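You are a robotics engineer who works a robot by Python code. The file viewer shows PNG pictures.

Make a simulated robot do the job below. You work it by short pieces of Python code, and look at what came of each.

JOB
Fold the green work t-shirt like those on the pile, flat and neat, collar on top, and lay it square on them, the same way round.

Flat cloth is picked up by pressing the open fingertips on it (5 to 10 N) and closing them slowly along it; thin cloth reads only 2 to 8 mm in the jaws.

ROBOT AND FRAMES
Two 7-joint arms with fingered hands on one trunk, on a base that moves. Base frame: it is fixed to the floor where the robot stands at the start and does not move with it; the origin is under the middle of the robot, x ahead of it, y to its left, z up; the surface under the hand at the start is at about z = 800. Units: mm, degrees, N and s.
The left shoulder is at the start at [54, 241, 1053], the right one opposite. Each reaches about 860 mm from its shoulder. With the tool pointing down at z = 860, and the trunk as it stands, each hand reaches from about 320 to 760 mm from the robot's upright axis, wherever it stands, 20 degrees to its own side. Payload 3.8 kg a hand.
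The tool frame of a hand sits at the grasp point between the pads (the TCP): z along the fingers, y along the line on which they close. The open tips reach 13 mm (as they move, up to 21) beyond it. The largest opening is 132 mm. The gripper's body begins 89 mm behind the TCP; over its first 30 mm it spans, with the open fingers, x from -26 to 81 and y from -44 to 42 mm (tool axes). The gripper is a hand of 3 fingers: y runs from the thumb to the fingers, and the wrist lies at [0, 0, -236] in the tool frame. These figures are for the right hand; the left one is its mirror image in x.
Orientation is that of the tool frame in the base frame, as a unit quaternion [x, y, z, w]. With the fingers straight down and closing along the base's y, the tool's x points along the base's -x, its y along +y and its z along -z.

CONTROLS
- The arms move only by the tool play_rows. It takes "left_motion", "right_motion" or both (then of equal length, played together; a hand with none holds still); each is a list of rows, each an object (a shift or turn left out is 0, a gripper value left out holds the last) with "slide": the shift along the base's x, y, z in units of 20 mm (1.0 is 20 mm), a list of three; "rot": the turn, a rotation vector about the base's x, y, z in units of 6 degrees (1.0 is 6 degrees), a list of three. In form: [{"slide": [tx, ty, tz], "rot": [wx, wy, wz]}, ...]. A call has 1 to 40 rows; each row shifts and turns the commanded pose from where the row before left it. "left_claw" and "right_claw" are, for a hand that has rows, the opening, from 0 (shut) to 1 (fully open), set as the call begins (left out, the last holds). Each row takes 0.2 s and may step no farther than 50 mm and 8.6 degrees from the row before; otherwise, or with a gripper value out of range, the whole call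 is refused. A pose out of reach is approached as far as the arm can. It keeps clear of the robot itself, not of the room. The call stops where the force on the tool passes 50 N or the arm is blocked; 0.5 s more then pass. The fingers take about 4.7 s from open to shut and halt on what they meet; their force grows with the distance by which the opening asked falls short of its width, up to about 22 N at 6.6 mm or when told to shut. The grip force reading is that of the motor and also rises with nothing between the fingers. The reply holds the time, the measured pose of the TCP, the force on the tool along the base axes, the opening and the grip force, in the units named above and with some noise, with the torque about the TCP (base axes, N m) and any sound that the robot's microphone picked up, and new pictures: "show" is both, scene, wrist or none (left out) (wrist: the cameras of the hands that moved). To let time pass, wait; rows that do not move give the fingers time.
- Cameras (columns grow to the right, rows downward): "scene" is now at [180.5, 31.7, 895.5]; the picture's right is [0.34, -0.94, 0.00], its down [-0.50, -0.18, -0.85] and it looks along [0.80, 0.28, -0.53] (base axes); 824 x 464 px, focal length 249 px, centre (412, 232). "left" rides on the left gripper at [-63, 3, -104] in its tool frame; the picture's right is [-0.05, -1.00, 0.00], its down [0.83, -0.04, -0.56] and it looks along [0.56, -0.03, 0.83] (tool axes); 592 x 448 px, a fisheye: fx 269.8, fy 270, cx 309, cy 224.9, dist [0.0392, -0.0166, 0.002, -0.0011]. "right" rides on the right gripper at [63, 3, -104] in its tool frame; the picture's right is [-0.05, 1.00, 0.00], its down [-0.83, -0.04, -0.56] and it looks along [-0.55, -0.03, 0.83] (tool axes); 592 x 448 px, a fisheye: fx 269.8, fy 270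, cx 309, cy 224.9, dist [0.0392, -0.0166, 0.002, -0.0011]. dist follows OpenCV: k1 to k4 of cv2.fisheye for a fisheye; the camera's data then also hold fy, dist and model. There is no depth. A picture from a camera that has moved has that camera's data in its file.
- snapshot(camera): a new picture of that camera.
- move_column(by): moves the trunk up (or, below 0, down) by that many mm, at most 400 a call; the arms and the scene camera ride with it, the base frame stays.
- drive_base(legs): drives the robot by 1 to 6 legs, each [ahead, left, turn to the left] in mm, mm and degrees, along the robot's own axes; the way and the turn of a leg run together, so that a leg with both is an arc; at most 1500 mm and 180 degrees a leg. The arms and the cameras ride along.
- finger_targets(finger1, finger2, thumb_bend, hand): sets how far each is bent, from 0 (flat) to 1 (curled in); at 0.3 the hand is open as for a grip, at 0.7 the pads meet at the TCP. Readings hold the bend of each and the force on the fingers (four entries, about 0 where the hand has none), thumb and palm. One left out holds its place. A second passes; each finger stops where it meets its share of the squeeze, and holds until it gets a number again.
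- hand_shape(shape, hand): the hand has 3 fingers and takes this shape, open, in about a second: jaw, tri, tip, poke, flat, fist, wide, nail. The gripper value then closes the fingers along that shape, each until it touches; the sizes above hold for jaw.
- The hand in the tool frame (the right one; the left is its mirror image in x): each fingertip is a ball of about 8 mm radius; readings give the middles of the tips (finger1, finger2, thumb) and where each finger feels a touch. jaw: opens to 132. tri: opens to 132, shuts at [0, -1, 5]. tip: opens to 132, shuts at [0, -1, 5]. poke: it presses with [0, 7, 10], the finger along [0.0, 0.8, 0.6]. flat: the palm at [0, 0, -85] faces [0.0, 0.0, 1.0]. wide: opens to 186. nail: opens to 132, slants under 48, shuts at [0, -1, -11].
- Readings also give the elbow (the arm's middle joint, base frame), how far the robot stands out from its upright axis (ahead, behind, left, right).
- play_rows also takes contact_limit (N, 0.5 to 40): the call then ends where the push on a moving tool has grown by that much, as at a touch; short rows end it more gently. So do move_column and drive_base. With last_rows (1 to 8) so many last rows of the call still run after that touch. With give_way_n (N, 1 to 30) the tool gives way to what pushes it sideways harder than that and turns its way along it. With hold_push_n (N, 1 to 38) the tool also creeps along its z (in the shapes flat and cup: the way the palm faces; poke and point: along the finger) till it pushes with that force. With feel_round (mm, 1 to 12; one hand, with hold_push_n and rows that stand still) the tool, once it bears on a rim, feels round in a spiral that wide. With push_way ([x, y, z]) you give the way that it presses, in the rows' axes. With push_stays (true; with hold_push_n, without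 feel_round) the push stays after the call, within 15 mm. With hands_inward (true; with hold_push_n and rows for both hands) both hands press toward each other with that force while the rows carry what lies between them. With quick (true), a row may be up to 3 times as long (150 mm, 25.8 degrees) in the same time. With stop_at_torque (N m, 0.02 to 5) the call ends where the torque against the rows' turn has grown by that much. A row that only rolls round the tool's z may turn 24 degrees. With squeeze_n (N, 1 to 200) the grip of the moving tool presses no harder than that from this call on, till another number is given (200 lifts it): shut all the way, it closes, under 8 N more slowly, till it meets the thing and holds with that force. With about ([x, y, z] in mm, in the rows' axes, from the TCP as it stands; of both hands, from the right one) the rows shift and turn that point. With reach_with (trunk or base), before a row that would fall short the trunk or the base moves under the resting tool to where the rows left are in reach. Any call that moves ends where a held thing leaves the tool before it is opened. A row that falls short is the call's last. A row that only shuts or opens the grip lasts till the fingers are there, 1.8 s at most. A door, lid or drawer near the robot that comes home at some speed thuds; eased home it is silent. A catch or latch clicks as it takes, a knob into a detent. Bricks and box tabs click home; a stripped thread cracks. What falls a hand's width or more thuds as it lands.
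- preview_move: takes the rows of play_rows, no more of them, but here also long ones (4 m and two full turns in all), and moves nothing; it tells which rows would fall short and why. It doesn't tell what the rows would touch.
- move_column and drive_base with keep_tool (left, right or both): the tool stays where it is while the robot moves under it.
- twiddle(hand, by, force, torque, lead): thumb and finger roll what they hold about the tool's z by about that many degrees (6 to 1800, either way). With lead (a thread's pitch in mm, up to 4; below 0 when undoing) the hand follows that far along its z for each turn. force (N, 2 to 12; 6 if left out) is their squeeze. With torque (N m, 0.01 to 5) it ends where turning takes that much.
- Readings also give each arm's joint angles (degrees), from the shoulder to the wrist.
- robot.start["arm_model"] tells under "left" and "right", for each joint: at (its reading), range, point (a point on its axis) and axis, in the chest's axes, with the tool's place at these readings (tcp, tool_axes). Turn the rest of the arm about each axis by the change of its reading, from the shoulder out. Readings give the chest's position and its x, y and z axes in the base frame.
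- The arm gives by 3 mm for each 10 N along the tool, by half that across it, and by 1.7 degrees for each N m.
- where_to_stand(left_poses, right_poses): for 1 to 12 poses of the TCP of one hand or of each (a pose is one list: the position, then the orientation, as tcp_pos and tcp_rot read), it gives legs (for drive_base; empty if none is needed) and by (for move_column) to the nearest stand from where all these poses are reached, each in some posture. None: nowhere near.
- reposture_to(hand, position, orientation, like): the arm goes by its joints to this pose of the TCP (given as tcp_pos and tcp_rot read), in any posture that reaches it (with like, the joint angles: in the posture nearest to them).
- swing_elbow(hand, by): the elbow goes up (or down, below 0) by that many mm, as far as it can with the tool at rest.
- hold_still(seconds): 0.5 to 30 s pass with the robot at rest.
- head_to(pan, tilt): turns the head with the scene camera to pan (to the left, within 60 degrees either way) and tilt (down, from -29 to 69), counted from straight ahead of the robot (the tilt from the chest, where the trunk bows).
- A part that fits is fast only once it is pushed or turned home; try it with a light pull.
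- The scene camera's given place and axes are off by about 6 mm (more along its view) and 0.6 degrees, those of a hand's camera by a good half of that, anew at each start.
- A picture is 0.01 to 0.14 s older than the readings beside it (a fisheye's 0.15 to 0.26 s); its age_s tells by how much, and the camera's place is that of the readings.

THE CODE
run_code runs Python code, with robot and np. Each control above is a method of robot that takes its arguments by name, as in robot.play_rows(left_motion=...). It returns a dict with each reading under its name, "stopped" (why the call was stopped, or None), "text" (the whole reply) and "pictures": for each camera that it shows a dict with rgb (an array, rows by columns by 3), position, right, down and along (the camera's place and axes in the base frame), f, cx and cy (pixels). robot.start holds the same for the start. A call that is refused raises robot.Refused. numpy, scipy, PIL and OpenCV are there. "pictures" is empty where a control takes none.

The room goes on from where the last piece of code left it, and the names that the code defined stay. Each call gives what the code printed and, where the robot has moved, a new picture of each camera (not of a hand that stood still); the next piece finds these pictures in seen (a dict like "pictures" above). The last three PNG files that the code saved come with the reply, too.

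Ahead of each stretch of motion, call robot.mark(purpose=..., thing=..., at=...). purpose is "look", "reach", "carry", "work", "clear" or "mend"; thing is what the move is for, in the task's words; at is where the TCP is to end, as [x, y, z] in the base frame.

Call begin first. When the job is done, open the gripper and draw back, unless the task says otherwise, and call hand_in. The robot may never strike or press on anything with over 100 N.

Request:
begin()

```text
The code runs in /workdir/runs/start0.
t: 0.0
left_tcp_pos: [361.2, 391.9, 1001.2]
left_tcp_rot: [0.001, 1.0, -0.001, 0.003]
left_ft_force: [0.0, 0.0, 0.0]
left_torque: [0.0, 0.0, 0.0]
left_grip_width: 131.9
left_gripper_force: 0.0
left_shape: jaw
left_bend: [0.3, 0.3, 0.3]
left_finger forces: [0.0, 0.0, 0.0, 0.0, 0.0, 0.0]
left_fingertips: [[-11.9, 73.5, 5.3], [12.4, 73.5, 5.1], [0.3, -75.4, 3.5]]
left_joint angles: [-44.7, 105.8, 99.1, 113.9, -65.9, 105.2, -52.5]
left_elbow: [119.1, 544.1, 1146.0]
right_tcp_pos: [438.7, 55.5, 995.7]
right_tcp_rot: [0.0, 1.0, -0.002, -0.003]
right_ft_force: [0.0, 0.0, 0.0]
right_torque: [0.0, 0.0, 0.0]
right_grip_width: 131.9
right_gripper_force: 0.0
right_shape: jaw
right_bend: [0.3, 0.3, 0.3]
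right_finger forces: [0.0, 0.0, 0.0, 0.0, 0.0, 0.0]
right_fingertips: [[11.4, 74.6, 4.2], [-11.8, 73.5, 4.4], [-0.2, -74.8, 4.0]]
right_joint angles: [138.4, 36.1, -74.1, 89.6, 112.2, -96.7, -4.0]
right_elbow: [392.1, -235.9, 1187.1]
trunk travel left (down, up): [-351.0, 130.0]
robot x, y, heading: [-2.0, 0.1, 0.2]
stands out: [490.0, 280.0, 620.0, 310.0]
chest position: [46.5, 0.2, 1050.4]
chest axes: [[0.875, 0.0, -0.484], [0.0, 1.0, 0.0], [0.484, 0.0, 0.875]]
head pan, tilt: [19.6, 32.2]
at 0 s; pictures: scene, right, left
```

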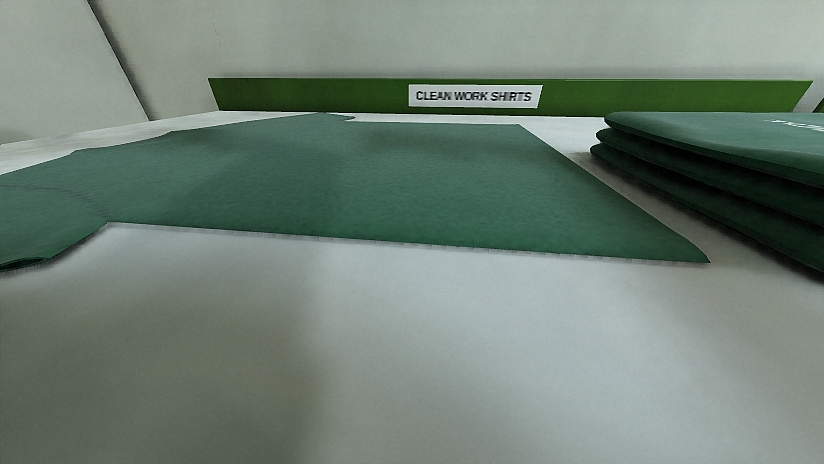

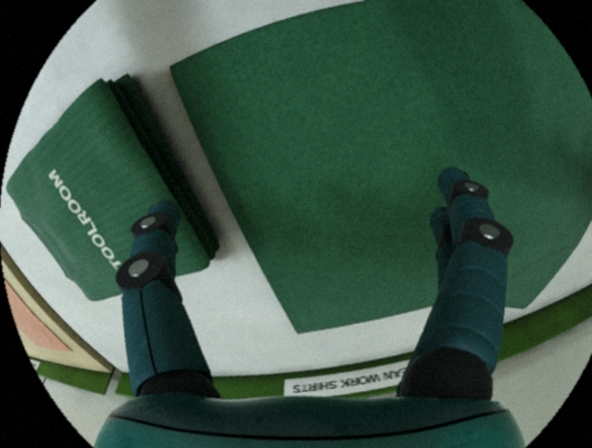

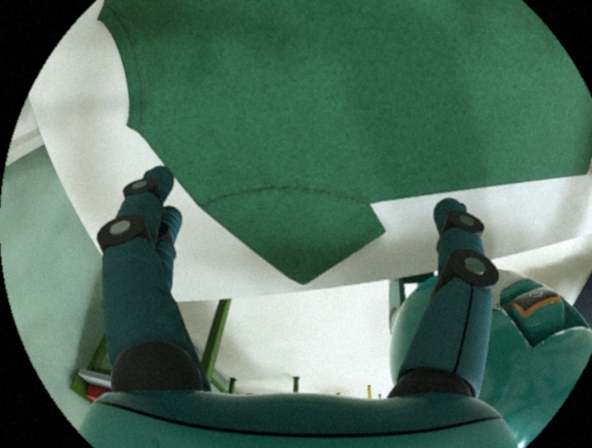

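```python
import json, os
from PIL import Image
print(os.getcwd(), os.listdir('.'))
s=robot.start
for k,v in s.items():
    if k not in ('pictures','text'): print(k, v)
for k,p in s['pictures'].items():
    print(k,{a:(b if a!='rgb' else b.shape) for a,b in p.items()})
print([m for m in dir(robot) if not m.startswith('_')])
```

```text
/workdir/runs/start0 ['now.json', '.link', '.new', '.mark', '.shown', 'printed.txt', 'pics']
stopped None
t 0.0
left_tcp_pos [361.2, 391.9, 1001.2]
left_tcp_rot [0.001, 1.0, -0.001, 0.003]
left_ft_force [0.0, 0.0, 0.0]
left_torque [0.0, 0.0, 0.0]
left_grip_width 131.9
left_gripper_force 0.0
left_shape jaw
left_bend [0.3, 0.3, 0.3]
left_finger forces [0.0, 0.0, 0.0, 0.0, 0.0, 0.0]
left_fingertips [[-11.9, 73.5, 5.3], [12.4, 73.5, 5.1], [0.3, -75.4, 3.5]]
left_joint angles [-44.7, 105.8, 99.1, 113.9, -65.9, 105.2, -52.5]
left_elbow [119.1, 544.1, 1146.0]
right_tcp_pos [438.7, 55.5, 995.7]
right_tcp_rot [0.0, 1.0, -0.002, -0.003]
right_ft_force [0.0, 0.0, 0.0]
right_torque [0.0, 0.0, 0.0]
right_grip_width 131.9
right_gripper_force 0.0
right_shape jaw
right_bend [0.3, 0.3, 0.3]
right_finger forces [0.0, 0.0, 0.0, 0.0, 0.0, 0.0]
right_fingertips [[11.4, 74.6, 4.2], [-11.8, 73.5, 4.4], [-0.2, -74.8, 4.0]]
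right_joint angles [138.4, 36.1, -74.1, 89.6, 112.2, -96.7, -4.0]
right_elbow [392.1, -235.9, 1187.1]
trunk travel left (down, up) [-351.0, 130.0]
robot x, y, heading [-2.0, 0.1, 0.2]
stands out [490.0, 280.0, 620.0, 310.0]
chest position [46.5, 0.2, 1050.4]
chest axes [[0.875, 0.0, -0.484], [0.0, 1.0, 0.0], [0.484, 0.0, 0.875]]
head pan, tilt [19.6, 32.2]
arm_model {'left': {'at': [-44.68, 105.83, 99.11, 113.94, -65.89, 105.23, -52.49], 'range': [[-66.0, 170.0], [-23.0, 147.0], [-147.0, 147.0], [2.0, 144.0], [-164.0, 164.0], [-115.0, 115.0], [-172.0, 172.0]], 'point': [[20.0, 173.9, 0.0], [5.7, 241.2, 5.6], [4.0, 334.0, 32.6], [17.5, 544.2, 118.9], [75.3, 511.5, 193.3], [184.2, 392.4, 315.3], [211.0, 392.3, 267.3]], 'axis': [[0.0, -0.9553, -0.2955], [0.7111, 0.2078, -0.6717], [0.0167, -0.9601, -0.2793], [0.8134, 0.1755, -0.5546], [-0.5383, 0.5887, -0.603], [0.5337, 0.7919, 0.2967], [-0.488, 0.0018, 0.8729]], 'slides': [False, False, False, False, False, False, False], 'tcp': [299.5, 391.9, 109.0], 'tool_axes': [[-0.8729, 0.0022, -0.488], [0.0028, 1.0, -0.0005], [0.488, -0.0018, -0.8729]]}, 'right': {'at': [138.39, 36.12, -74.06, 89.59, 112.18, -96.72, -4.02], 'range': [[-66.0, 170.0], [-23.0, 147.0], [-147.0, 147.0], [2.0, 144.0], [-164.0, 164.0], [-115.0, 115.0], [-172.0, 172.0]], 'point': [[20.0, -173.9, 0.0], [33.5, -232.4, 34.1], [94.3, -242.1, 108.7], [236.1, -235.6, 286.6], [255.3, -144.4, 322.1], [256.6, 56.1, 349.2], [282.9, 56.0, 300.9]], 'axis': [[0.0, -0.9553, 0.2955], [0.7477, -0.1962, -0.6344], [0.6281, -0.101, 0.7716], [-0.7781, -0.0791, 0.6231], [0.0064, 0.991, 0.1337], [0.8754, -0.0702, 0.4784], [0.4794, -0.0027, -0.8776]], 'slides': [False, False, False, False, False, False, False], 'tcp': [369.9, 55.5, 141.8], 'tool_axes': [[-0.8776, 0.0002, -0.4794],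 [0.0014, 1.0, -0.0023], [0.4794, -0.0027, -0.8776]]}}
scene {'position': array([180.5,  31.7, 895.5]), 'right': array([ 0.3359, -0.9419,  0.    ]), 'down': array([-0.5026, -0.1792, -0.8458]), 'along': array([ 0.7966,  0.2841, -0.5336]), 'f': 248.8, 'cx': 412.0, 'cy': 232.0, 'age_s': 0.03, 'rgb': (464, 824, 3)}
right {'position': array([ 375.8,   58.8, 1100.1]), 'right': array([ 0.0523,  0.9987, -0.0035]), 'down': array([ 0.8342, -0.0418,  0.5498]), 'along': array([ 0.5489, -0.0316, -0.8353]), 'f': 269.8, 'cx': 309.0, 'cy': 224.9, 'fy': 270.0, 'dist': array([ 0.0392, -0.0166,  0.002 , -0.0011]), 'model': 'fisheye', 'age_s': 0.206, 'rgb': (448, 592, 3)}
left {'position': array([ 423.6,  395.5, 1104.3]), 'right': array([ 0.0493, -0.9988,  0.0023]), 'down': array([-0.8325, -0.0398,  0.5526]), 'along': array([-0.5519, -0.0292, -0.8334]), 'f': 269.8, 'cx': 309.0, 'cy': 224.9, 'fy': 270.0, 'dist': array([ 0.0392, -0.0166,  0.002 , -0.0011]), 'model': 'fisheye', 'age_s': 0.215, 'rgb': (448, 592, 3)}
['Refused', 'start']
at 0 s; pictures: none, as the robot has not moved
```

```python
import cv2
from scipy.spatial.transform import Rotation as R
def proj(p, P):
    P=np.asarray(P,float); d=P-np.asarray(p['position'])
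    x=d@np.asarray(p['right']); y=d@np.asarray(p['down']); z=d@np.asarray(p['along'])
    if p.get('model')=='fisheye':
        r=np.hypot(x,y); th=np.arctan2(r,z); k=p['dist']
        td=th*(1+k[0]*th**2+k[1]*th**4+k[2]*th**6+k[3]*th**8)
        s=td/np.maximum(r,1e-9)
        u=p['cx']+p['f']*x*s; v=p['cy']+p['fy']*y*s
        ok=th<1.35
    else:
        ok=z>1
        z=np.where(ok,z,1)
        u=p['cx']+p['f']*x/z; v=p['cy']+p['f']*y/z
    return u,v,ok
def ray(p,u,v):
    if p.get('model')=='fisheye':
        a=(u-p['cx'])/p['f']; b=(v-p['cy'])/p['fy']; td=np.hypot(a,b); k=p['dist']; th=td
        for i in range(20):
            th=td/(1+k[0]*th**2+k[1]*th**4+k[2]*th**6+k[3]*th**8)
        d=np.array([a/max(td,1e-9)*np.sin(th),b/max(td,1e-9)*np.sin(th),np.cos(th)])
    else:
        d=np.array([(u-p['cx'])/p['f'],(v-p['cy'])/p['f'],1.0]); d/=np.linalg.norm(d)
    return d[0]*np.asarray(p['right'])+d[1]*np.asarray(p['down'])+d[2]*np.asarray(p['along'])
def onz(p,u,v,z=800):
    d=ray(p,u,v); o=np.asarray(p['position']); return o+d*(z-o[2])/d[2]
def tri(obs):
    A=np.zeros((3,3)); b=np.zeros(3)
    for p,u,v in obs:
        d=ray(p,u,v); M=np.eye(3)-np.outer(d,d); A+=M; b+=M@np.asarray(p['position'])
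    X=np.linalg.solve(A,b)
    res=[np.linalg.norm(np.cross(X-p['position'],ray(p,u,v))) for p,u,v in obs]
    return X,res
def ortho(p,z=800,xr=(100,1000),yr=(-500,800),sc=1.0,grid=100,gain=1.0):
    xs=np.arange(xr[1],xr[0],-1/sc); ys=np.arange(yr[1],yr[0],-1/sc)
    X,Y=np.meshgrid(xs,ys,indexing='ij')
    u,v,ok=proj(p,np.stack([X,Y,np.full_like(X,z)],-1))
    im=cv2.remap(np.ascontiguousarray(p['rgb']),u.astype(np.float32),v.astype(np.float32),cv2.INTER_CUBIC)
    im[~ok]=0
    im=np.clip(im.astype(float)*gain,0,255).astype(np.uint8)
    if grid:
        ov=im.copy()
        for x in range(int(np.ceil(xr[0]/grid))*grid,xr[1],grid):
            r=int((xr[1]-x)*sc); cv2.line(ov,(0,r),(im.shape[1],r),(255,255,0),1)
        for y in range(int(np.ceil(yr[0]/grid))*grid,yr[1],grid):
            c=int((yr[1]-y)*sc); cv2.line(ov,(c,0),(c,im.shape[0]),(255,255,0),1)
        im=cv2.addWeighted(ov,0.35,im,0.65,0)
        for x in range(int(np.ceil(xr[0]/grid))*grid,xr[1],grid):
            r=int((xr[1]-x)*sc); cv2.putText(im,str(x),(2,r-2),0,0.45,(255,60,60),1)
        for y in range(int(np.ceil(yr[0]/grid))*grid,yr[1],grid):
            c=int((yr[1]-y)*sc); cv2.putText(im,str(y),(c+2,12),0,0.45,(255,60,60),1)
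    return im
def save(im,n): Image.fromarray(im).save(n)
def big(p,k=2,gain=1.0,box=None):
    im=p['rgb']
    if box: im=im[box[1]:box[3],box[0]:box[2]]
    im=cv2.resize(im,None,fx=k,fy=k,interpolation=cv2.INTER_CUBIC)
    return np.clip(im.astype(float)*gain,0,255).astype(np.uint8)
P0=s['pictures']
for k in P0: save(ortho(P0[k],gain=1.3),f'o_{k}.png')
```

```text
at 0 s; pictures: o_scene.png, o_right.png, o_left.png
```

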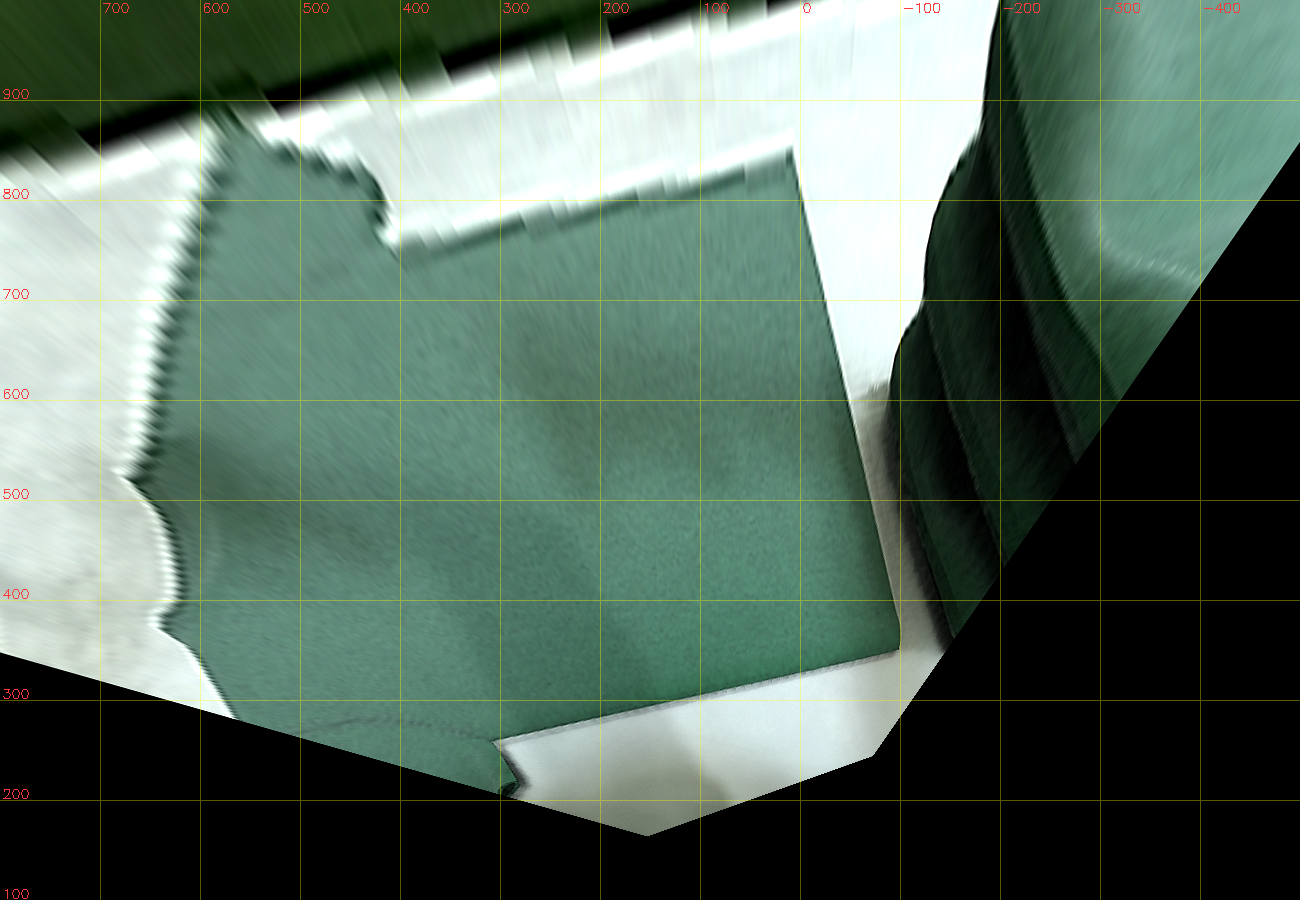

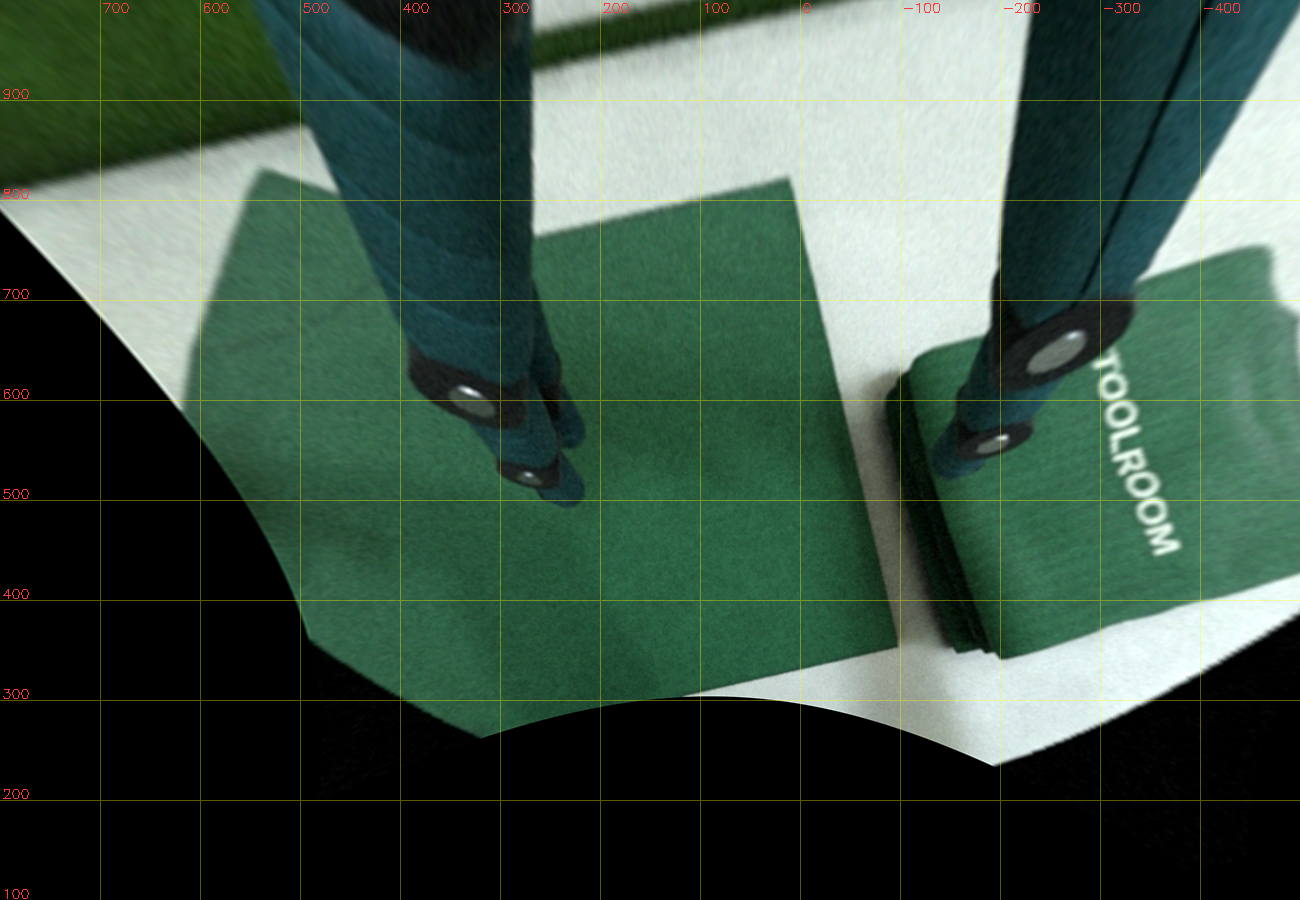

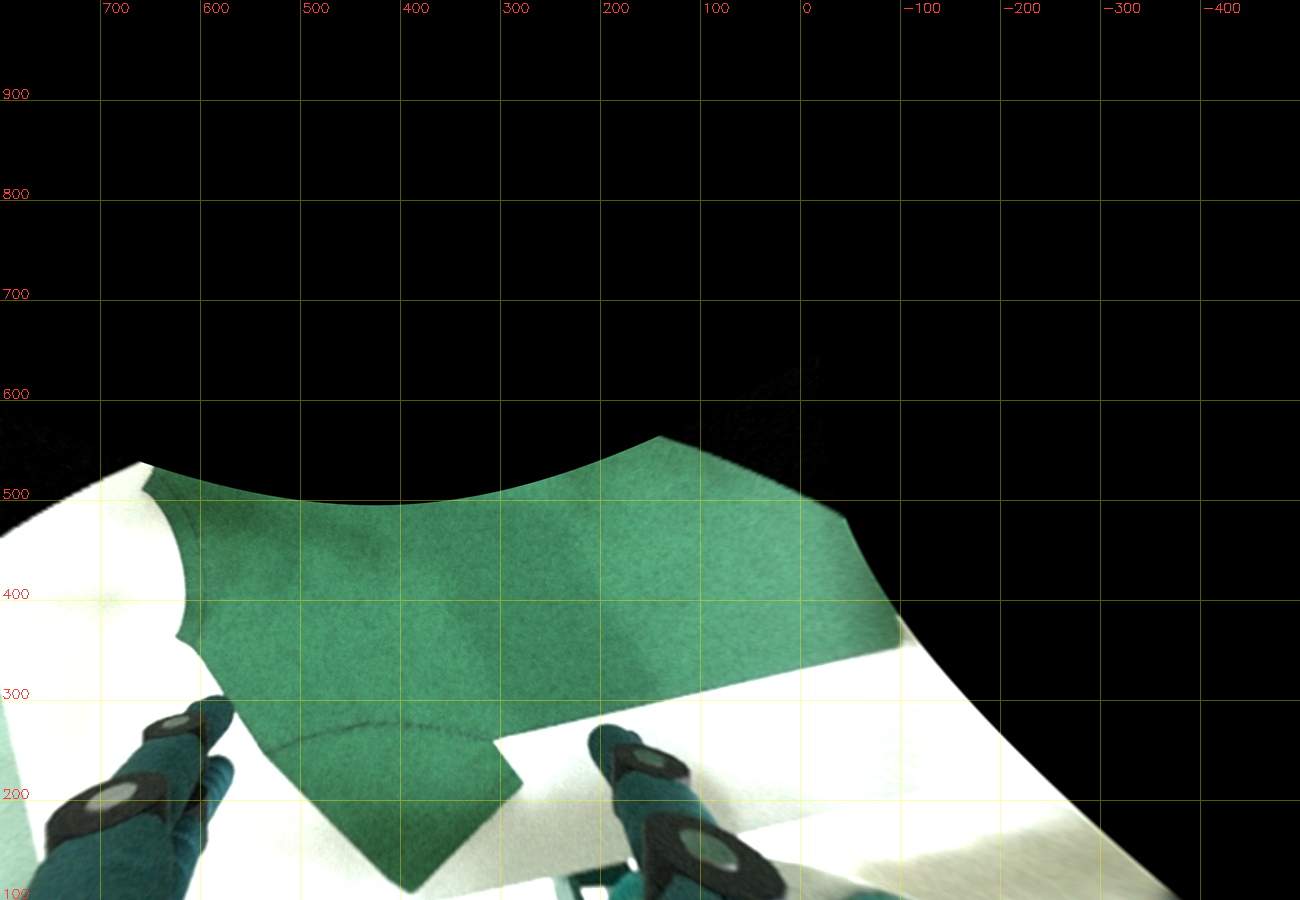

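```python
save(big(P0['right'],4,1.6,(0,40,260,330)),'a.png')
save(big(P0['scene'],4,1.8,(560,70,824,300)),'b.png')
save(big(P0['left'],2,1.1),'c.png')
```

```text
at 0 s; pictures: a.png, b.png, c.png
```

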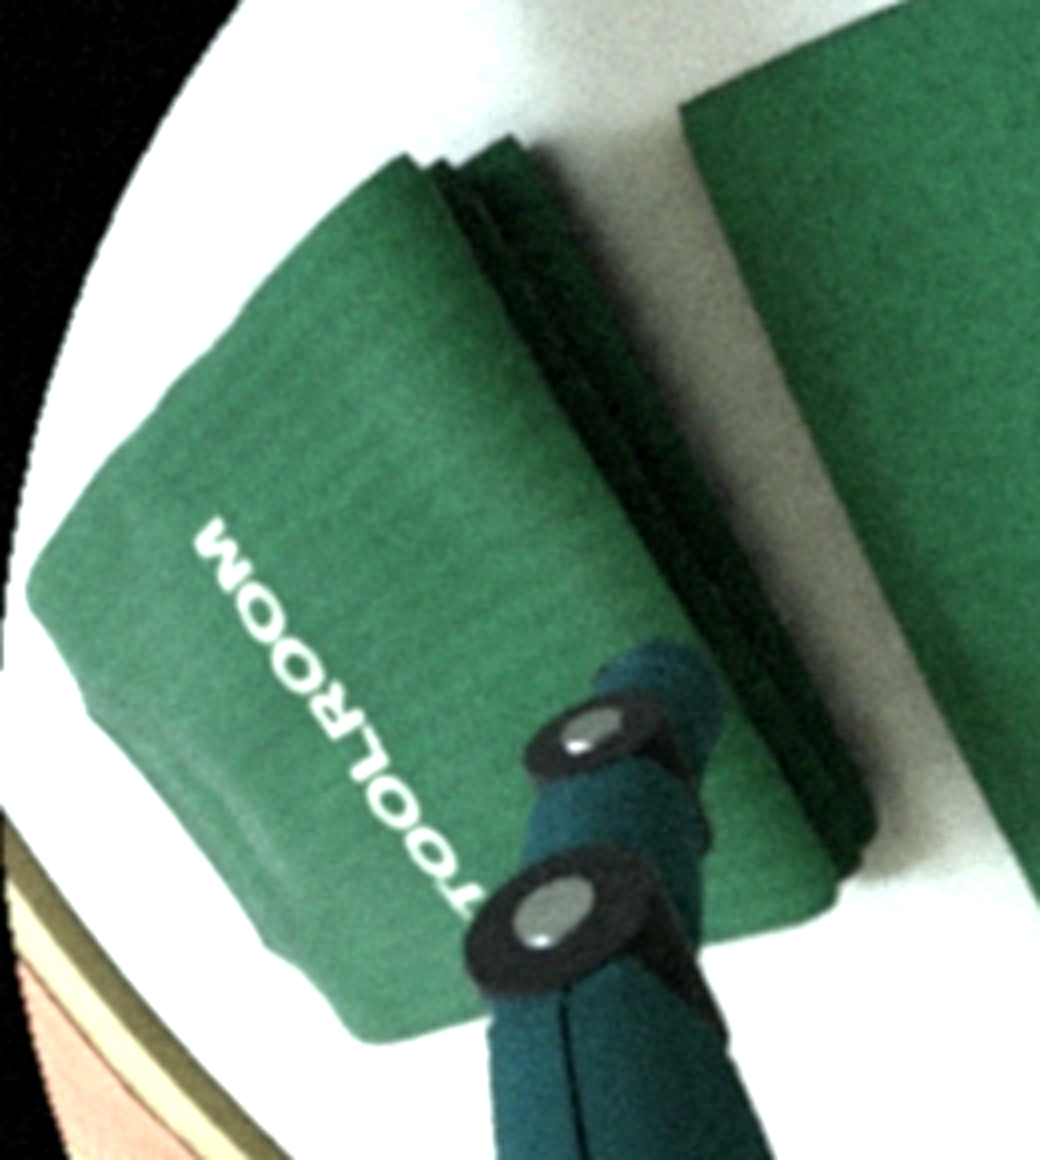

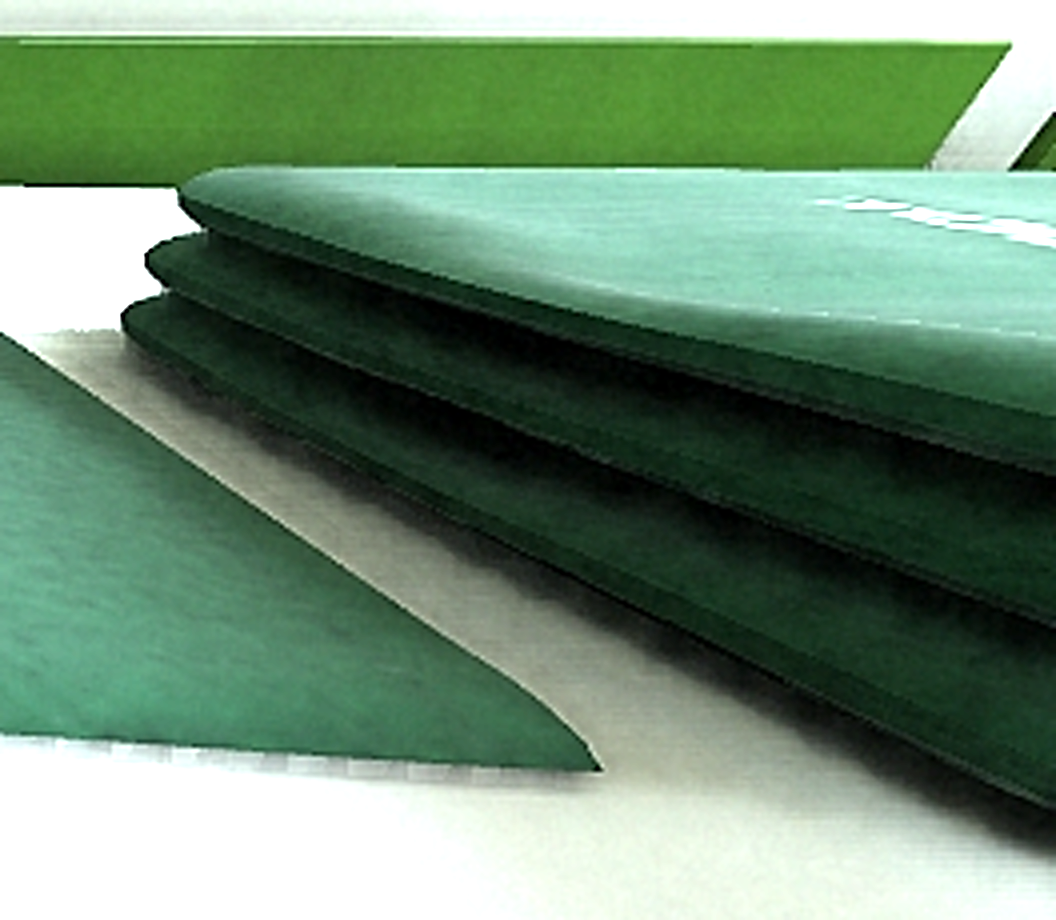

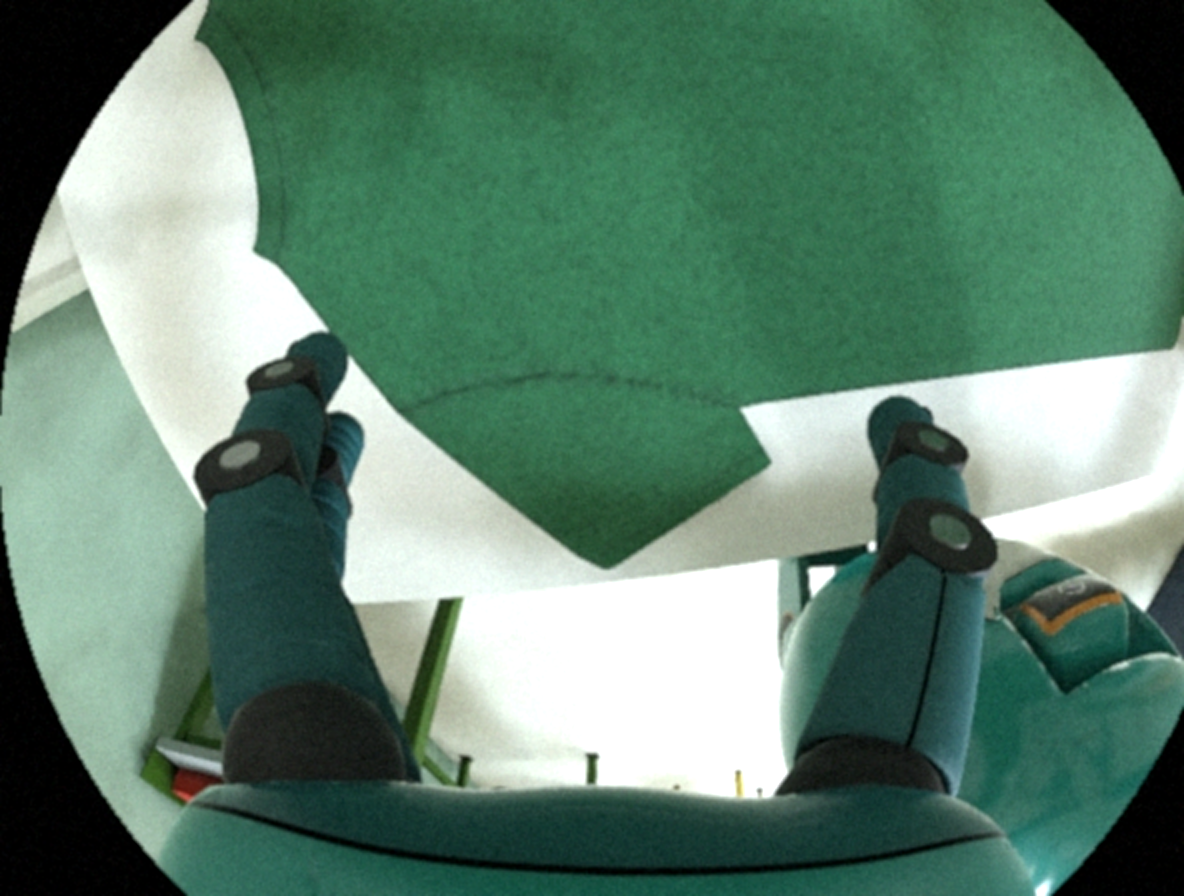

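```python
TH=np.radians(12.9)
E1=np.array([np.cos(TH),np.sin(TH),0]);E2=np.array([-np.sin(TH),np.cos(TH),0])
def ab(P): P=np.asarray(P); return np.array([P@E1,P@E2,P[2]])
def xyz(a,b,z): return a*E1+b*E2+np.array([0,0,z])
X,r=tri([(P0['scene'],605,118.8),(P0['right'],210,262.5)]);print(ab(X),r)
X,r=tri([(P0['scene'],709,262),(P0['right'],170.5,66)]);print('hem near',ab(X),r)
X,r=tri([(P0['scene'],520,125),(P0['right'],298,333)]);print('hem far',ab(X),r)
X,r=tri([(P0['scene'],108,222),(P0['left'],370.5,203.5)]);print('armpit',ab(X),r)
robot.mark(purpose='look',thing='pile of folded shirts',at=s['right_tcp_pos'])
r=robot.head_to(pan=-35,tilt=0)
print(r['text'])
P1=r['pictures']['scene']; print({a:b for a,b in P1.items() if a!='rgb'})
save(big(P1,2,1.5),'a.png')
```

```text
[ 560.31682826 -214.81738113  847.22784377] [np.float64(1.436038285057612), np.float64(1.4360015563235708)]
hem near [ 322.36649975 -174.05021484  798.71805278] [np.float64(1.3100653538357143), np.float64(1.3100289673221561)]
hem far [ 801.95084674 -174.14708302  801.25028128] [np.float64(3.9550263722639145), np.float64(3.954944885095473)]
armpit [320.49409211 240.87441771 799.98158521] [np.float64(0.770135103355332), np.float64(0.7701496442101861)]
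t: 1.6
left_tcp_pos: [361.2, 391.9, 1001.2]
left_tcp_rot: [0.001, 1.0, -0.001, 0.003]
left_ft_force: [-0.1, -0.2, 0.1]
left_torque: [0.03, -0.02, 0.0]
left_grip_width: 131.9
left_gripper_force: 0.0
left_shape: jaw
left_bend: [0.3, 0.3, 0.3]
left_finger forces: [0.0, 0.1, 0.0, 0.0, 0.0, 0.0]
left_fingertips: [[-11.9, 73.5, 5.3], [12.4, 73.5, 5.1], [0.3, -75.4, 3.5]]
left_joint angles: [-44.7, 105.8, 99.1, 113.9, -65.9, 105.2, -52.5]
left_elbow: [119.1, 544.1, 1146.0]
right_tcp_pos: [438.7, 55.5, 995.7]
right_tcp_rot: [0.0, 1.0, -0.002, -0.003]
right_ft_force: [0.0, 0.0, -0.1]
right_torque: [0.0, -0.01, 0.0]
right_grip_width: 131.9
right_gripper_force: 0.1
right_shape: jaw
right_bend: [0.3, 0.3, 0.3]
right_finger forces: [0.0, 0.0, 0.0, 0.0, 0.1, 0.0]
right_fingertips: [[11.4, 74.6, 4.2], [-11.8, 73.5, 4.4], [-0.2, -74.8, 4.0]]
right_joint angles: [138.4, 36.1, -74.1, 89.6, 112.2, -96.7, -4.0]
right_elbow: [392.1, -235.9, 1187.1]
trunk travel left (down, up): [-351.0, 130.0]
robot x, y, heading: [-2.0, 0.1, 0.2]
stands out: [490.0, 280.0, 620.0, 310.0]
chest position: [46.5, 0.2, 1050.4]
chest axes: [[0.875, 0.0, -0.484], [0.0, 1.0, 0.0], [0.484, 0.0, 0.875]]
head pan, tilt: [-34.3, 0.0]
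{'position': array([170.8, -53.9, 950.6]), 'right': array([-0.5628, -0.8266,  0.    ]), 'down': array([ 1.e-04, -1.e-04, -1.e+00]), 'along': array([ 8.266e-01, -5.628e-01,  1.000e-04]), 'f': 248.8, 'cx': 412.0, 'cy': 232.0, 'age_s': 0.025}
at 2 s; pictures: scene, a.png
```

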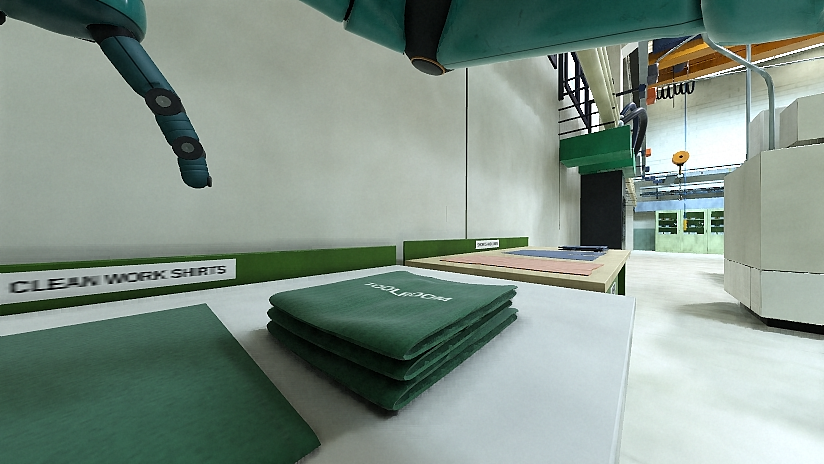

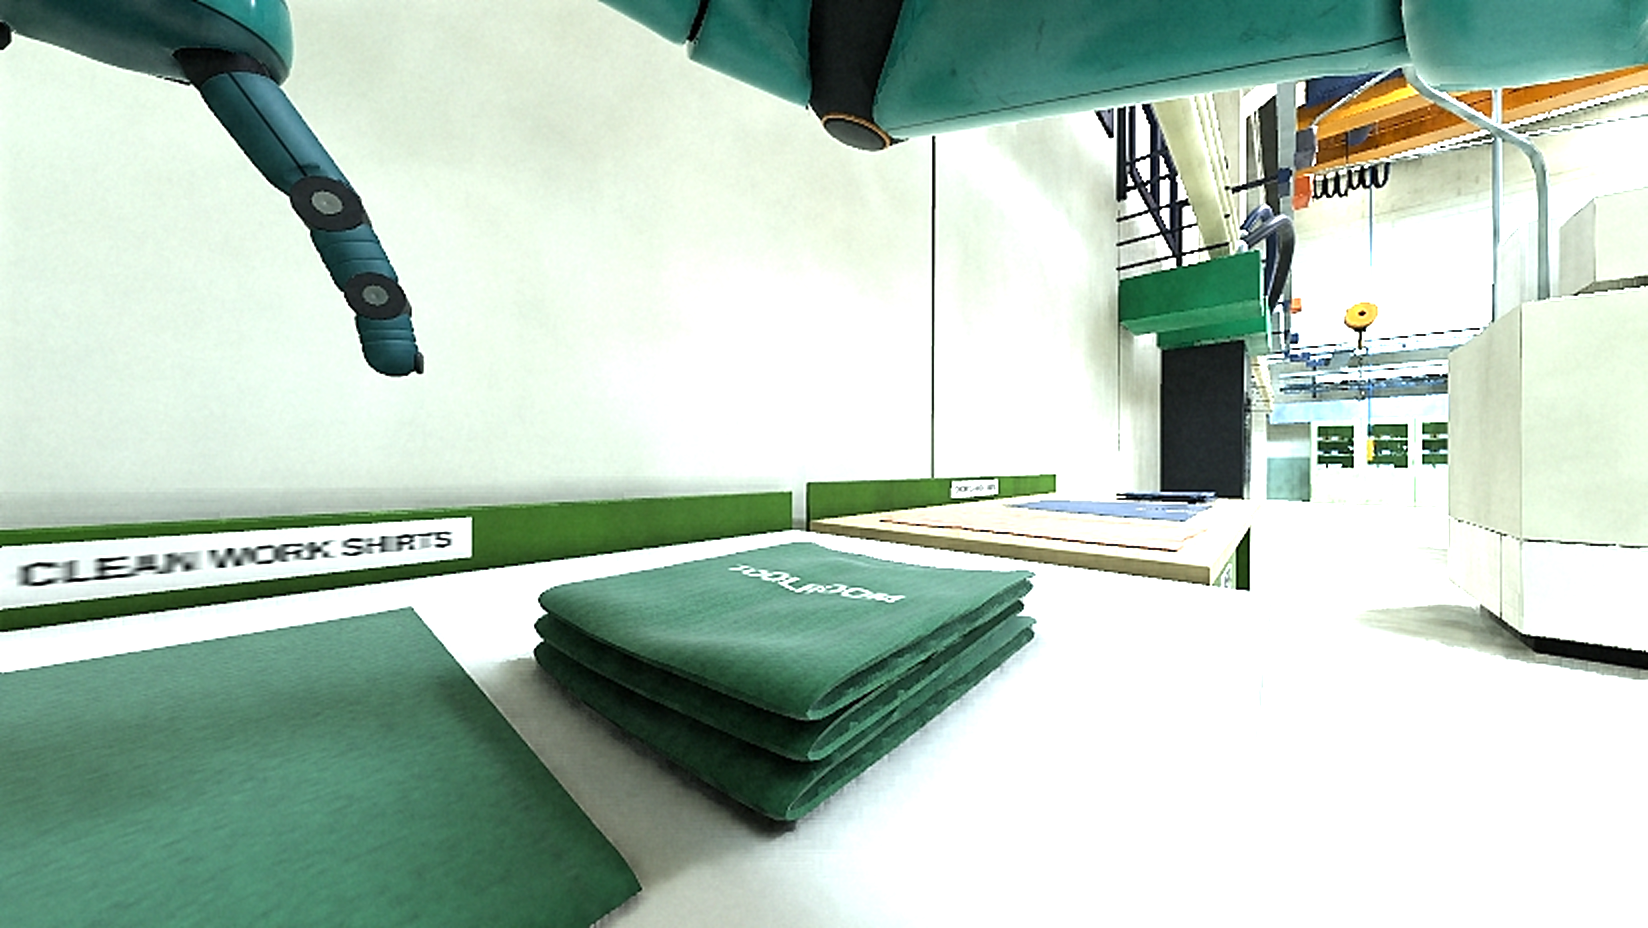

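```python
def orthoT(p,z=800,ar=(100,1000),br=(-650,650),sc=1.0,grid=50,gain=1.0,lab=100):
    As=np.arange(ar[1],ar[0],-1/sc); Bs=np.arange(br[1],br[0],-1/sc)
    A,B=np.meshgrid(As,Bs,indexing='ij')
    W=A[...,None]*E1+B[...,None]*E2+np.array([0,0,z])
    u,v,ok=proj(p,W)
    im=cv2.remap(np.ascontiguousarray(p['rgb']),u.astype(np.float32),v.astype(np.float32),cv2.INTER_CUBIC)
    im[~ok]=0
    im=np.clip(im.astype(float)*gain,0,255).astype(np.uint8)
    if grid:
        ov=im.copy()
        for x in range(int(np.ceil(ar[0]/grid))*grid,ar[1],grid):
            r=int((ar[1]-x)*sc); cv2.line(ov,(0,r),(im.shape[1],r),(255,255,0),1)
        for y in range(int(np.ceil(br[0]/grid))*grid,br[1],grid):
            c=int((br[1]-y)*sc); cv2.line(ov,(c,0),(c,im.shape[0]),(255,255,0),1)
        im=cv2.addWeighted(ov,0.25,im,0.75,0)
        for x in range(int(np.ceil(ar[0]/lab))*lab,ar[1],lab):
            r=int((ar[1]-x)*sc); cv2.putText(im,str(x),(2,r-2),0,0.45,(255,60,60),1)
        for y in range(int(np.ceil(br[0]/lab))*lab,br[1],lab):
            c=int((br[1]-y)*sc); cv2.putText(im,str(y),(c+2,12),0,0.45,(255,60,60),1)
    return im
save(big(P1,5,1.7,(255,255,535,425)),'a.png')
for nm,o in dict(nearfold=[(P1,405,358),(P0['right'],407/4,40+155/4)],nearcollar=[(P1,516,287),(P0['right'],27/4,40+590/4)],farcollar=[(P1,398,271),(P0['right'],370/4,40+1043/4)],farfold=[(P1,269.5,300),(P0['right'],210,262.5)],M=[(P1,451,299),(P0['right'],195/4,40+545/4)]).items():
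    X,r=tri(o);print(nm,ab(X).round(),np.round(r,1))
a=orthoT(P1,855,(250,650),(-600,-150),2,gain=1.5,lab=50);b=orthoT(P0['right'],855,(250,650),(-600,-150),2,gain=1.5,lab=50)
save(np.hstack([a,b]),'b.png')
```

```text
nearfold [ 302. -238.  843.] [2.3 2.3]
nearcollar [ 325. -550.  849.] [2.5 2.5]
farcollar [ 587. -506.  856.] [1. 1.]
farfold [ 560. -215.  849.] [2.5 2.5]
M [ 362. -398.  851.] [1.3 1.3]
at 2 s; pictures: a.png, b.png
```

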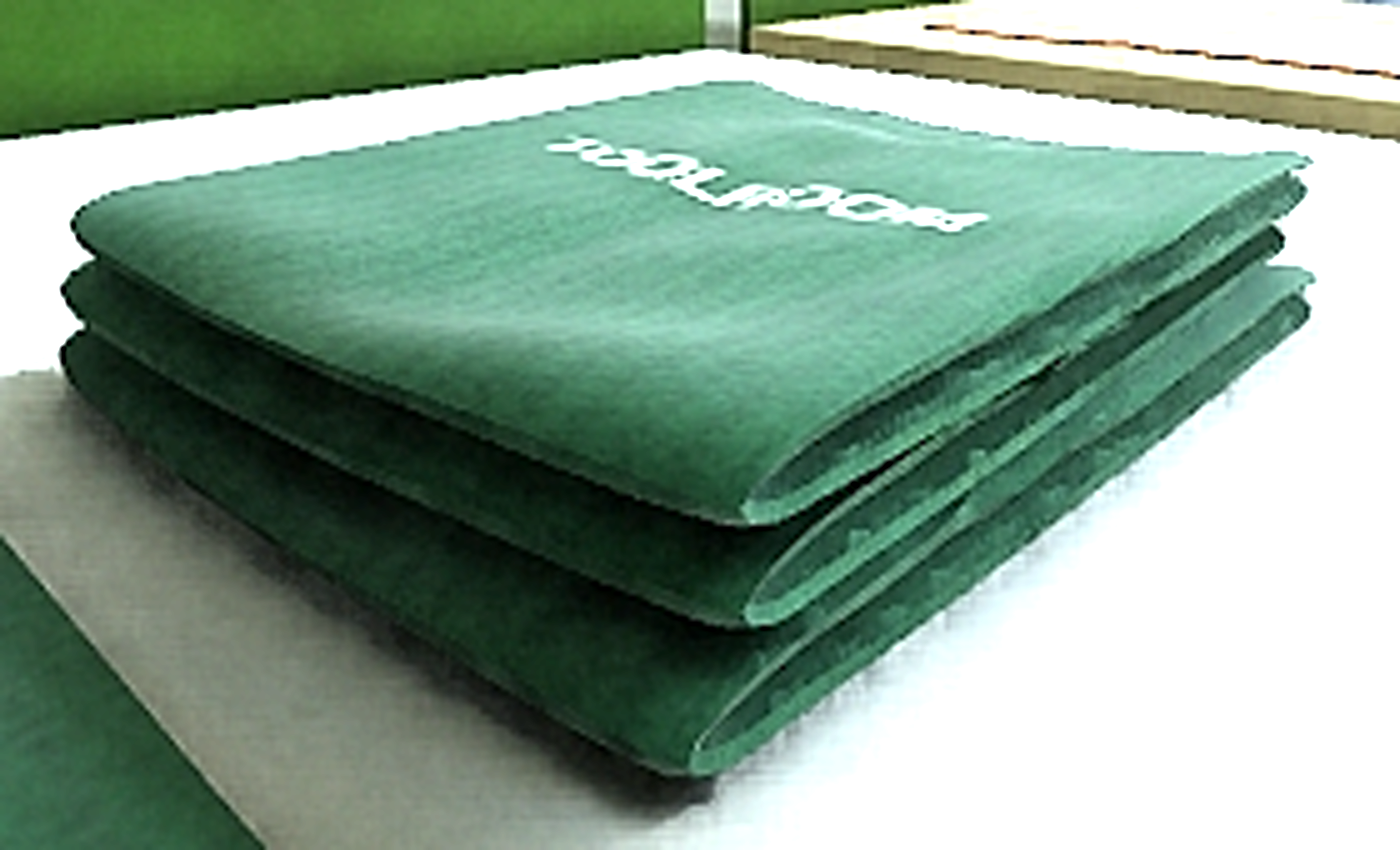

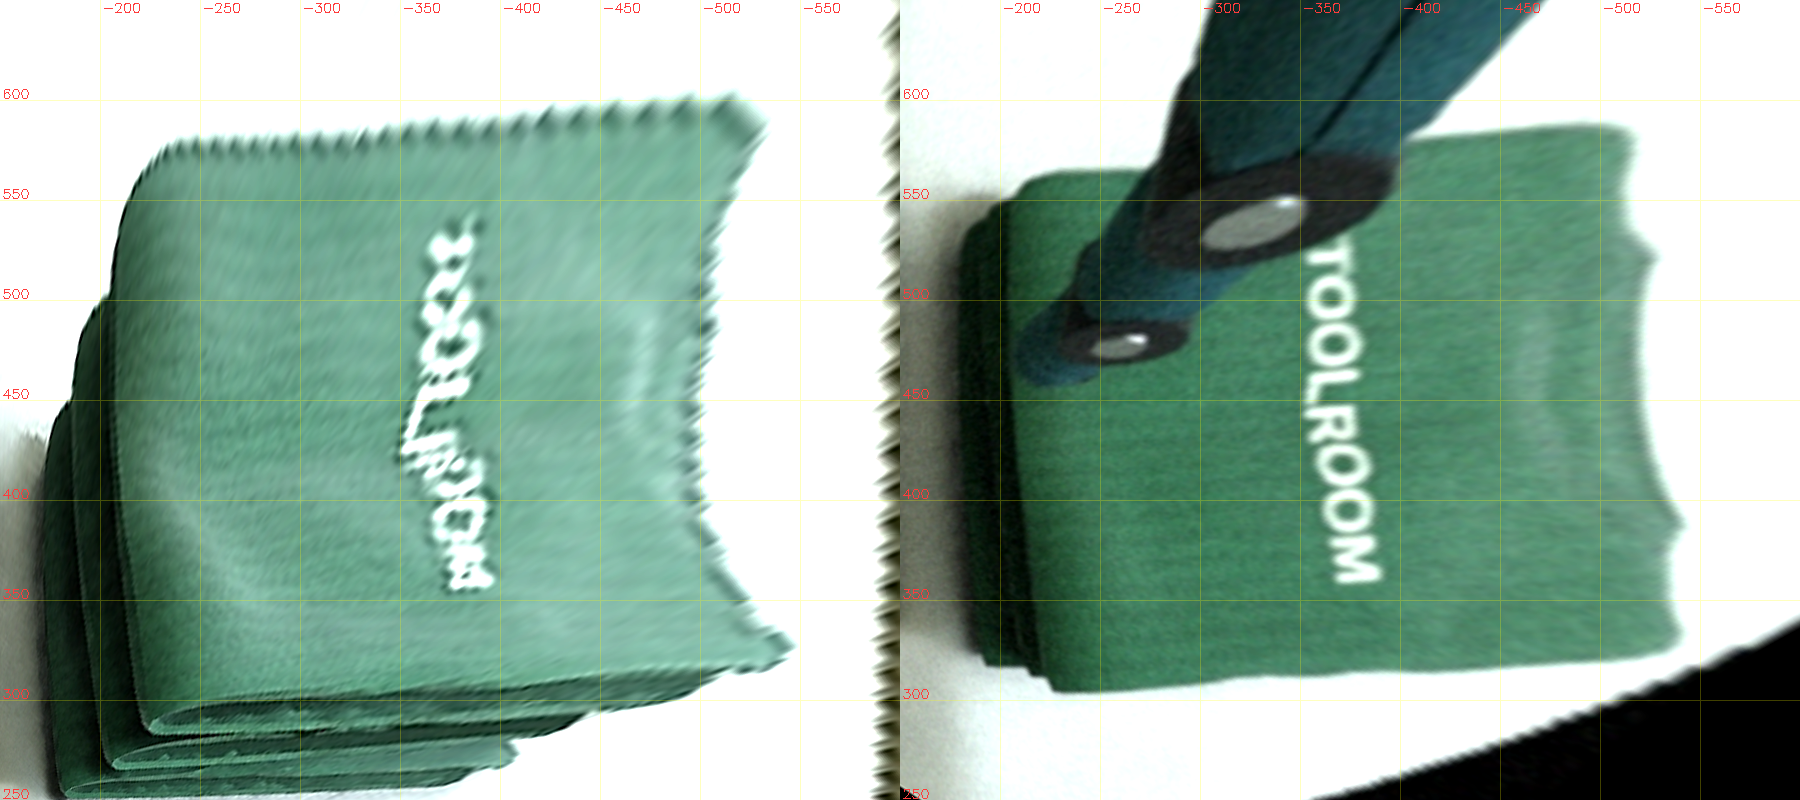

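```python
R0=R.from_quat([0,1,0,0])
def ori(yaw=0,lean=0,leandir=0):
    # yaw: turn about z (deg, table frame; 0 = closing along b); lean: fingers lean toward direction leandir (table frame; 0=+a)
    Rz=R.from_euler('z',np.degrees(TH)+yaw,degrees=True)
    d=np.radians(leandir)+TH
    ax=np.array([np.sin(d),-np.cos(d),0])
    return R.from_rotvec(ax*np.radians(lean))*Rz*R0
print(ori(0,30).as_matrix().round(2))
def pose(a,b,z,Ro): return list(map(float,xyz(a,b,z)))+list(map(float,Ro.as_quat()))
for aL,aR in [(230,345),(760,700),(800,780),(850,780),(897,780)]:
  for lean in [0,20,35]:
    try:
        r=robot.where_to_stand(left_poses=[pose(aL,345,812,ori(0,lean))],right_poses=[pose(aR,-150,812,ori(0,lean))])
        print(aL,aR,lean,{k:v for k,v in r.items() if k not in('pictures',)} if r else r)
    except Exception as e: print(aL,lean,e)
```

```text
[[-0.84 -0.22  0.49]
 [-0.19  0.97  0.11]
 [-0.5  -0.   -0.87]]
230 345 0 {'stopped': None, 'text': 'legs: [[-75.0, -75.0, 0.0]]\nby: 0.0', 'legs': [[-75.0, -75.0, 0.0]], 'by': 0.0}
230 345 20 {'stopped': None, 'text': 'legs: [[0.0, -75.0, 0.0]]\nby: 100.0', 'legs': [[0.0, -75.0, 0.0]], 'by': 100.0}
230 345 35 {'stopped': None, 'text': 'legs: [[0.0, -75.0, 0.0]]\nby: 100.0', 'legs': [[0.0, -75.0, 0.0]], 'by': 100.0}
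760 700 0 {'stopped': None, 'text': 'legs: None\nby: None', 'legs': None, 'by': None}
760 700 20 {'stopped': None, 'text': 'legs: [[75.0, 225.0, 0.0]]\nby: 100.0', 'legs': [[75.0, 225.0, 0.0]], 'by': 100.0}
760 700 35 {'stopped': None, 'text': 'legs: [[0.0, 150.0, 0.0]]\nby: 0.0', 'legs': [[0.0, 150.0, 0.0]], 'by': 0.0}
800 780 0 {'stopped': None, 'text': 'legs: None\nby: None', 'legs': None, 'by': None}
800 780 20 {'stopped': None, 'text': 'legs: None\nby: None', 'legs': None, 'by': None}
800 780 35 {'stopped': None, 'text': 'legs: [[75.0, 225.0, 0.0]]\nby: 100.0', 'legs': [[75.0, 225.0, 0.0]], 'by': 100.0}
850 780 0 {'stopped': None, 'text': 'legs: None\nby: None', 'legs': None, 'by': None}
850 780 20 {'stopped': None, 'text': 'legs: None\nby: None', 'legs': None, 'by': None}
850 780 35 {'stopped': None, 'text': 'legs: [[75.0, 225.0, 0.0]]\nby: 100.0', 'legs': [[75.0, 225.0, 0.0]], 'by': 100.0}
897 780 0 {'stopped': None, 'text': 'legs: None\nby: None', 'legs': None, 'by': None}
897 780 20 {'stopped': None, 'text': 'legs: None\nby: None', 'legs': None, 'by': None}
897 780 35 {'stopped': None, 'text': 'legs: None\nby: None', 'legs': None, 'by': None}
at 2 s; pictures: scene
```

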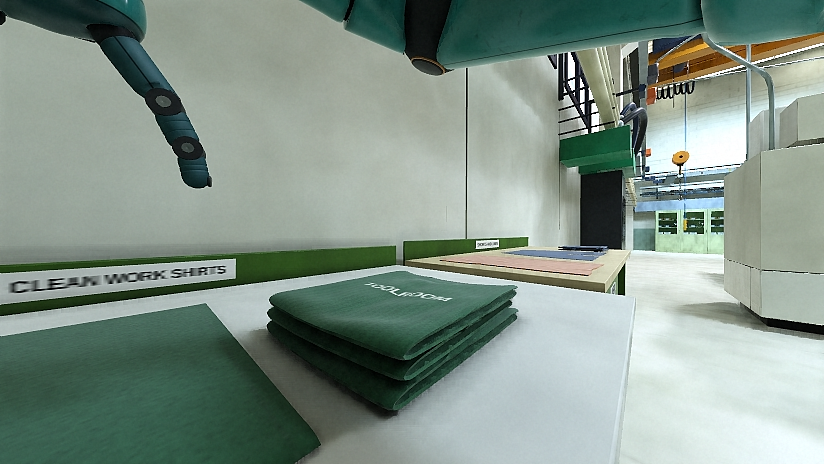

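```python
save(big(P0['left'],4,1.0,(300,200,592,448)),'a.png')
save(orthoT(P0['left'],800,(0,700),(-300,800),1.2,gain=0.9),'b.png')
AM=s['arm_model']
def fk(side,q):
    m=AM[side]; Rt=np.eye(3); t=np.zeros(3); pts=[]
    for i in range(7):
        p=np.array(m['point'][i]); ax=np.array(m['axis'][i]); ax=ax/np.linalg.norm(ax)
        pts.append(Rt@p+t)
        Ri=R.from_rotvec(ax*np.radians(q[i]-m['at'][i])).as_matrix()
        t=Rt@(p-Ri@p)+t; Rt=Rt@Ri
    return Rt@np.array(m['tcp'])+t, Rt@np.array(m['tool_axes']).T, np.array(pts)
for side in ('left','right'):
    C=np.array(s['chest axes']).T; c=np.array(s['chest position'])
    p,M,pts=fk(side,s[side+'_joint angles'])
    print(C@p+c, (C@M).round(2), (pts@C.T+c).round())
for a in (500,600,650,700,750):
  for lean in (0,20):
    r=robot.where_to_stand(left_poses=[pose(a,345,812,ori(0,lean))],right_poses=[pose(a,-150,812,ori(0,lean))])
    print(a,lean,r['legs'],r['by'])
```

```text
[ 361.43571766  392.34504576 1000.76779679] [[-1.  0.  0.]
 [ 0.  1. -0.]
 [-0. -0. -1.]] [[  64.  174. 1041.]
 [  54.  241. 1053.]
 [  66.  334. 1077.]
 [ 119.  544. 1146.]
 [ 206.  512. 1183.]
 [ 360.  393. 1237.]
 [ 361.  393. 1182.]]
[438.64367802  55.76947261 995.22464588] [[-1.    0.   -0.01]
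 [ 0.    1.   -0.  ]
 [ 0.01 -0.   -1.  ]] [[  64. -174. 1041.]
 [  92. -232. 1064.]
 [ 182. -242. 1100.]
 [ 392. -235. 1187.]
 [ 426. -144. 1209.]
 [ 440.   56. 1232.]
 [ 440.   56. 1177.]]
500 0 [] 0.0
500 20 [] 0.0
600 0 [[75.0, 150.0, 0.0], [0.0, 0.0, 15.0]] 100.0
600 20 [] 0.0
650 0 [[75.0, 225.0, 0.0], [0.0, 0.0, 15.0]] 100.0
650 20 [[0.0, 150.0, 0.0]] 0.0
700 0 [[75.0, 225.0, 0.0], [0.0, 0.0, 15.0]] 100.0
700 20 [[75.0, 225.0, 0.0], [0.0, 0.0, 15.0]] 100.0
750 0 None None
750 20 [[75.0, 225.0, 0.0]] 100.0
at 2 s; pictures: scene, a.png, b.png
```

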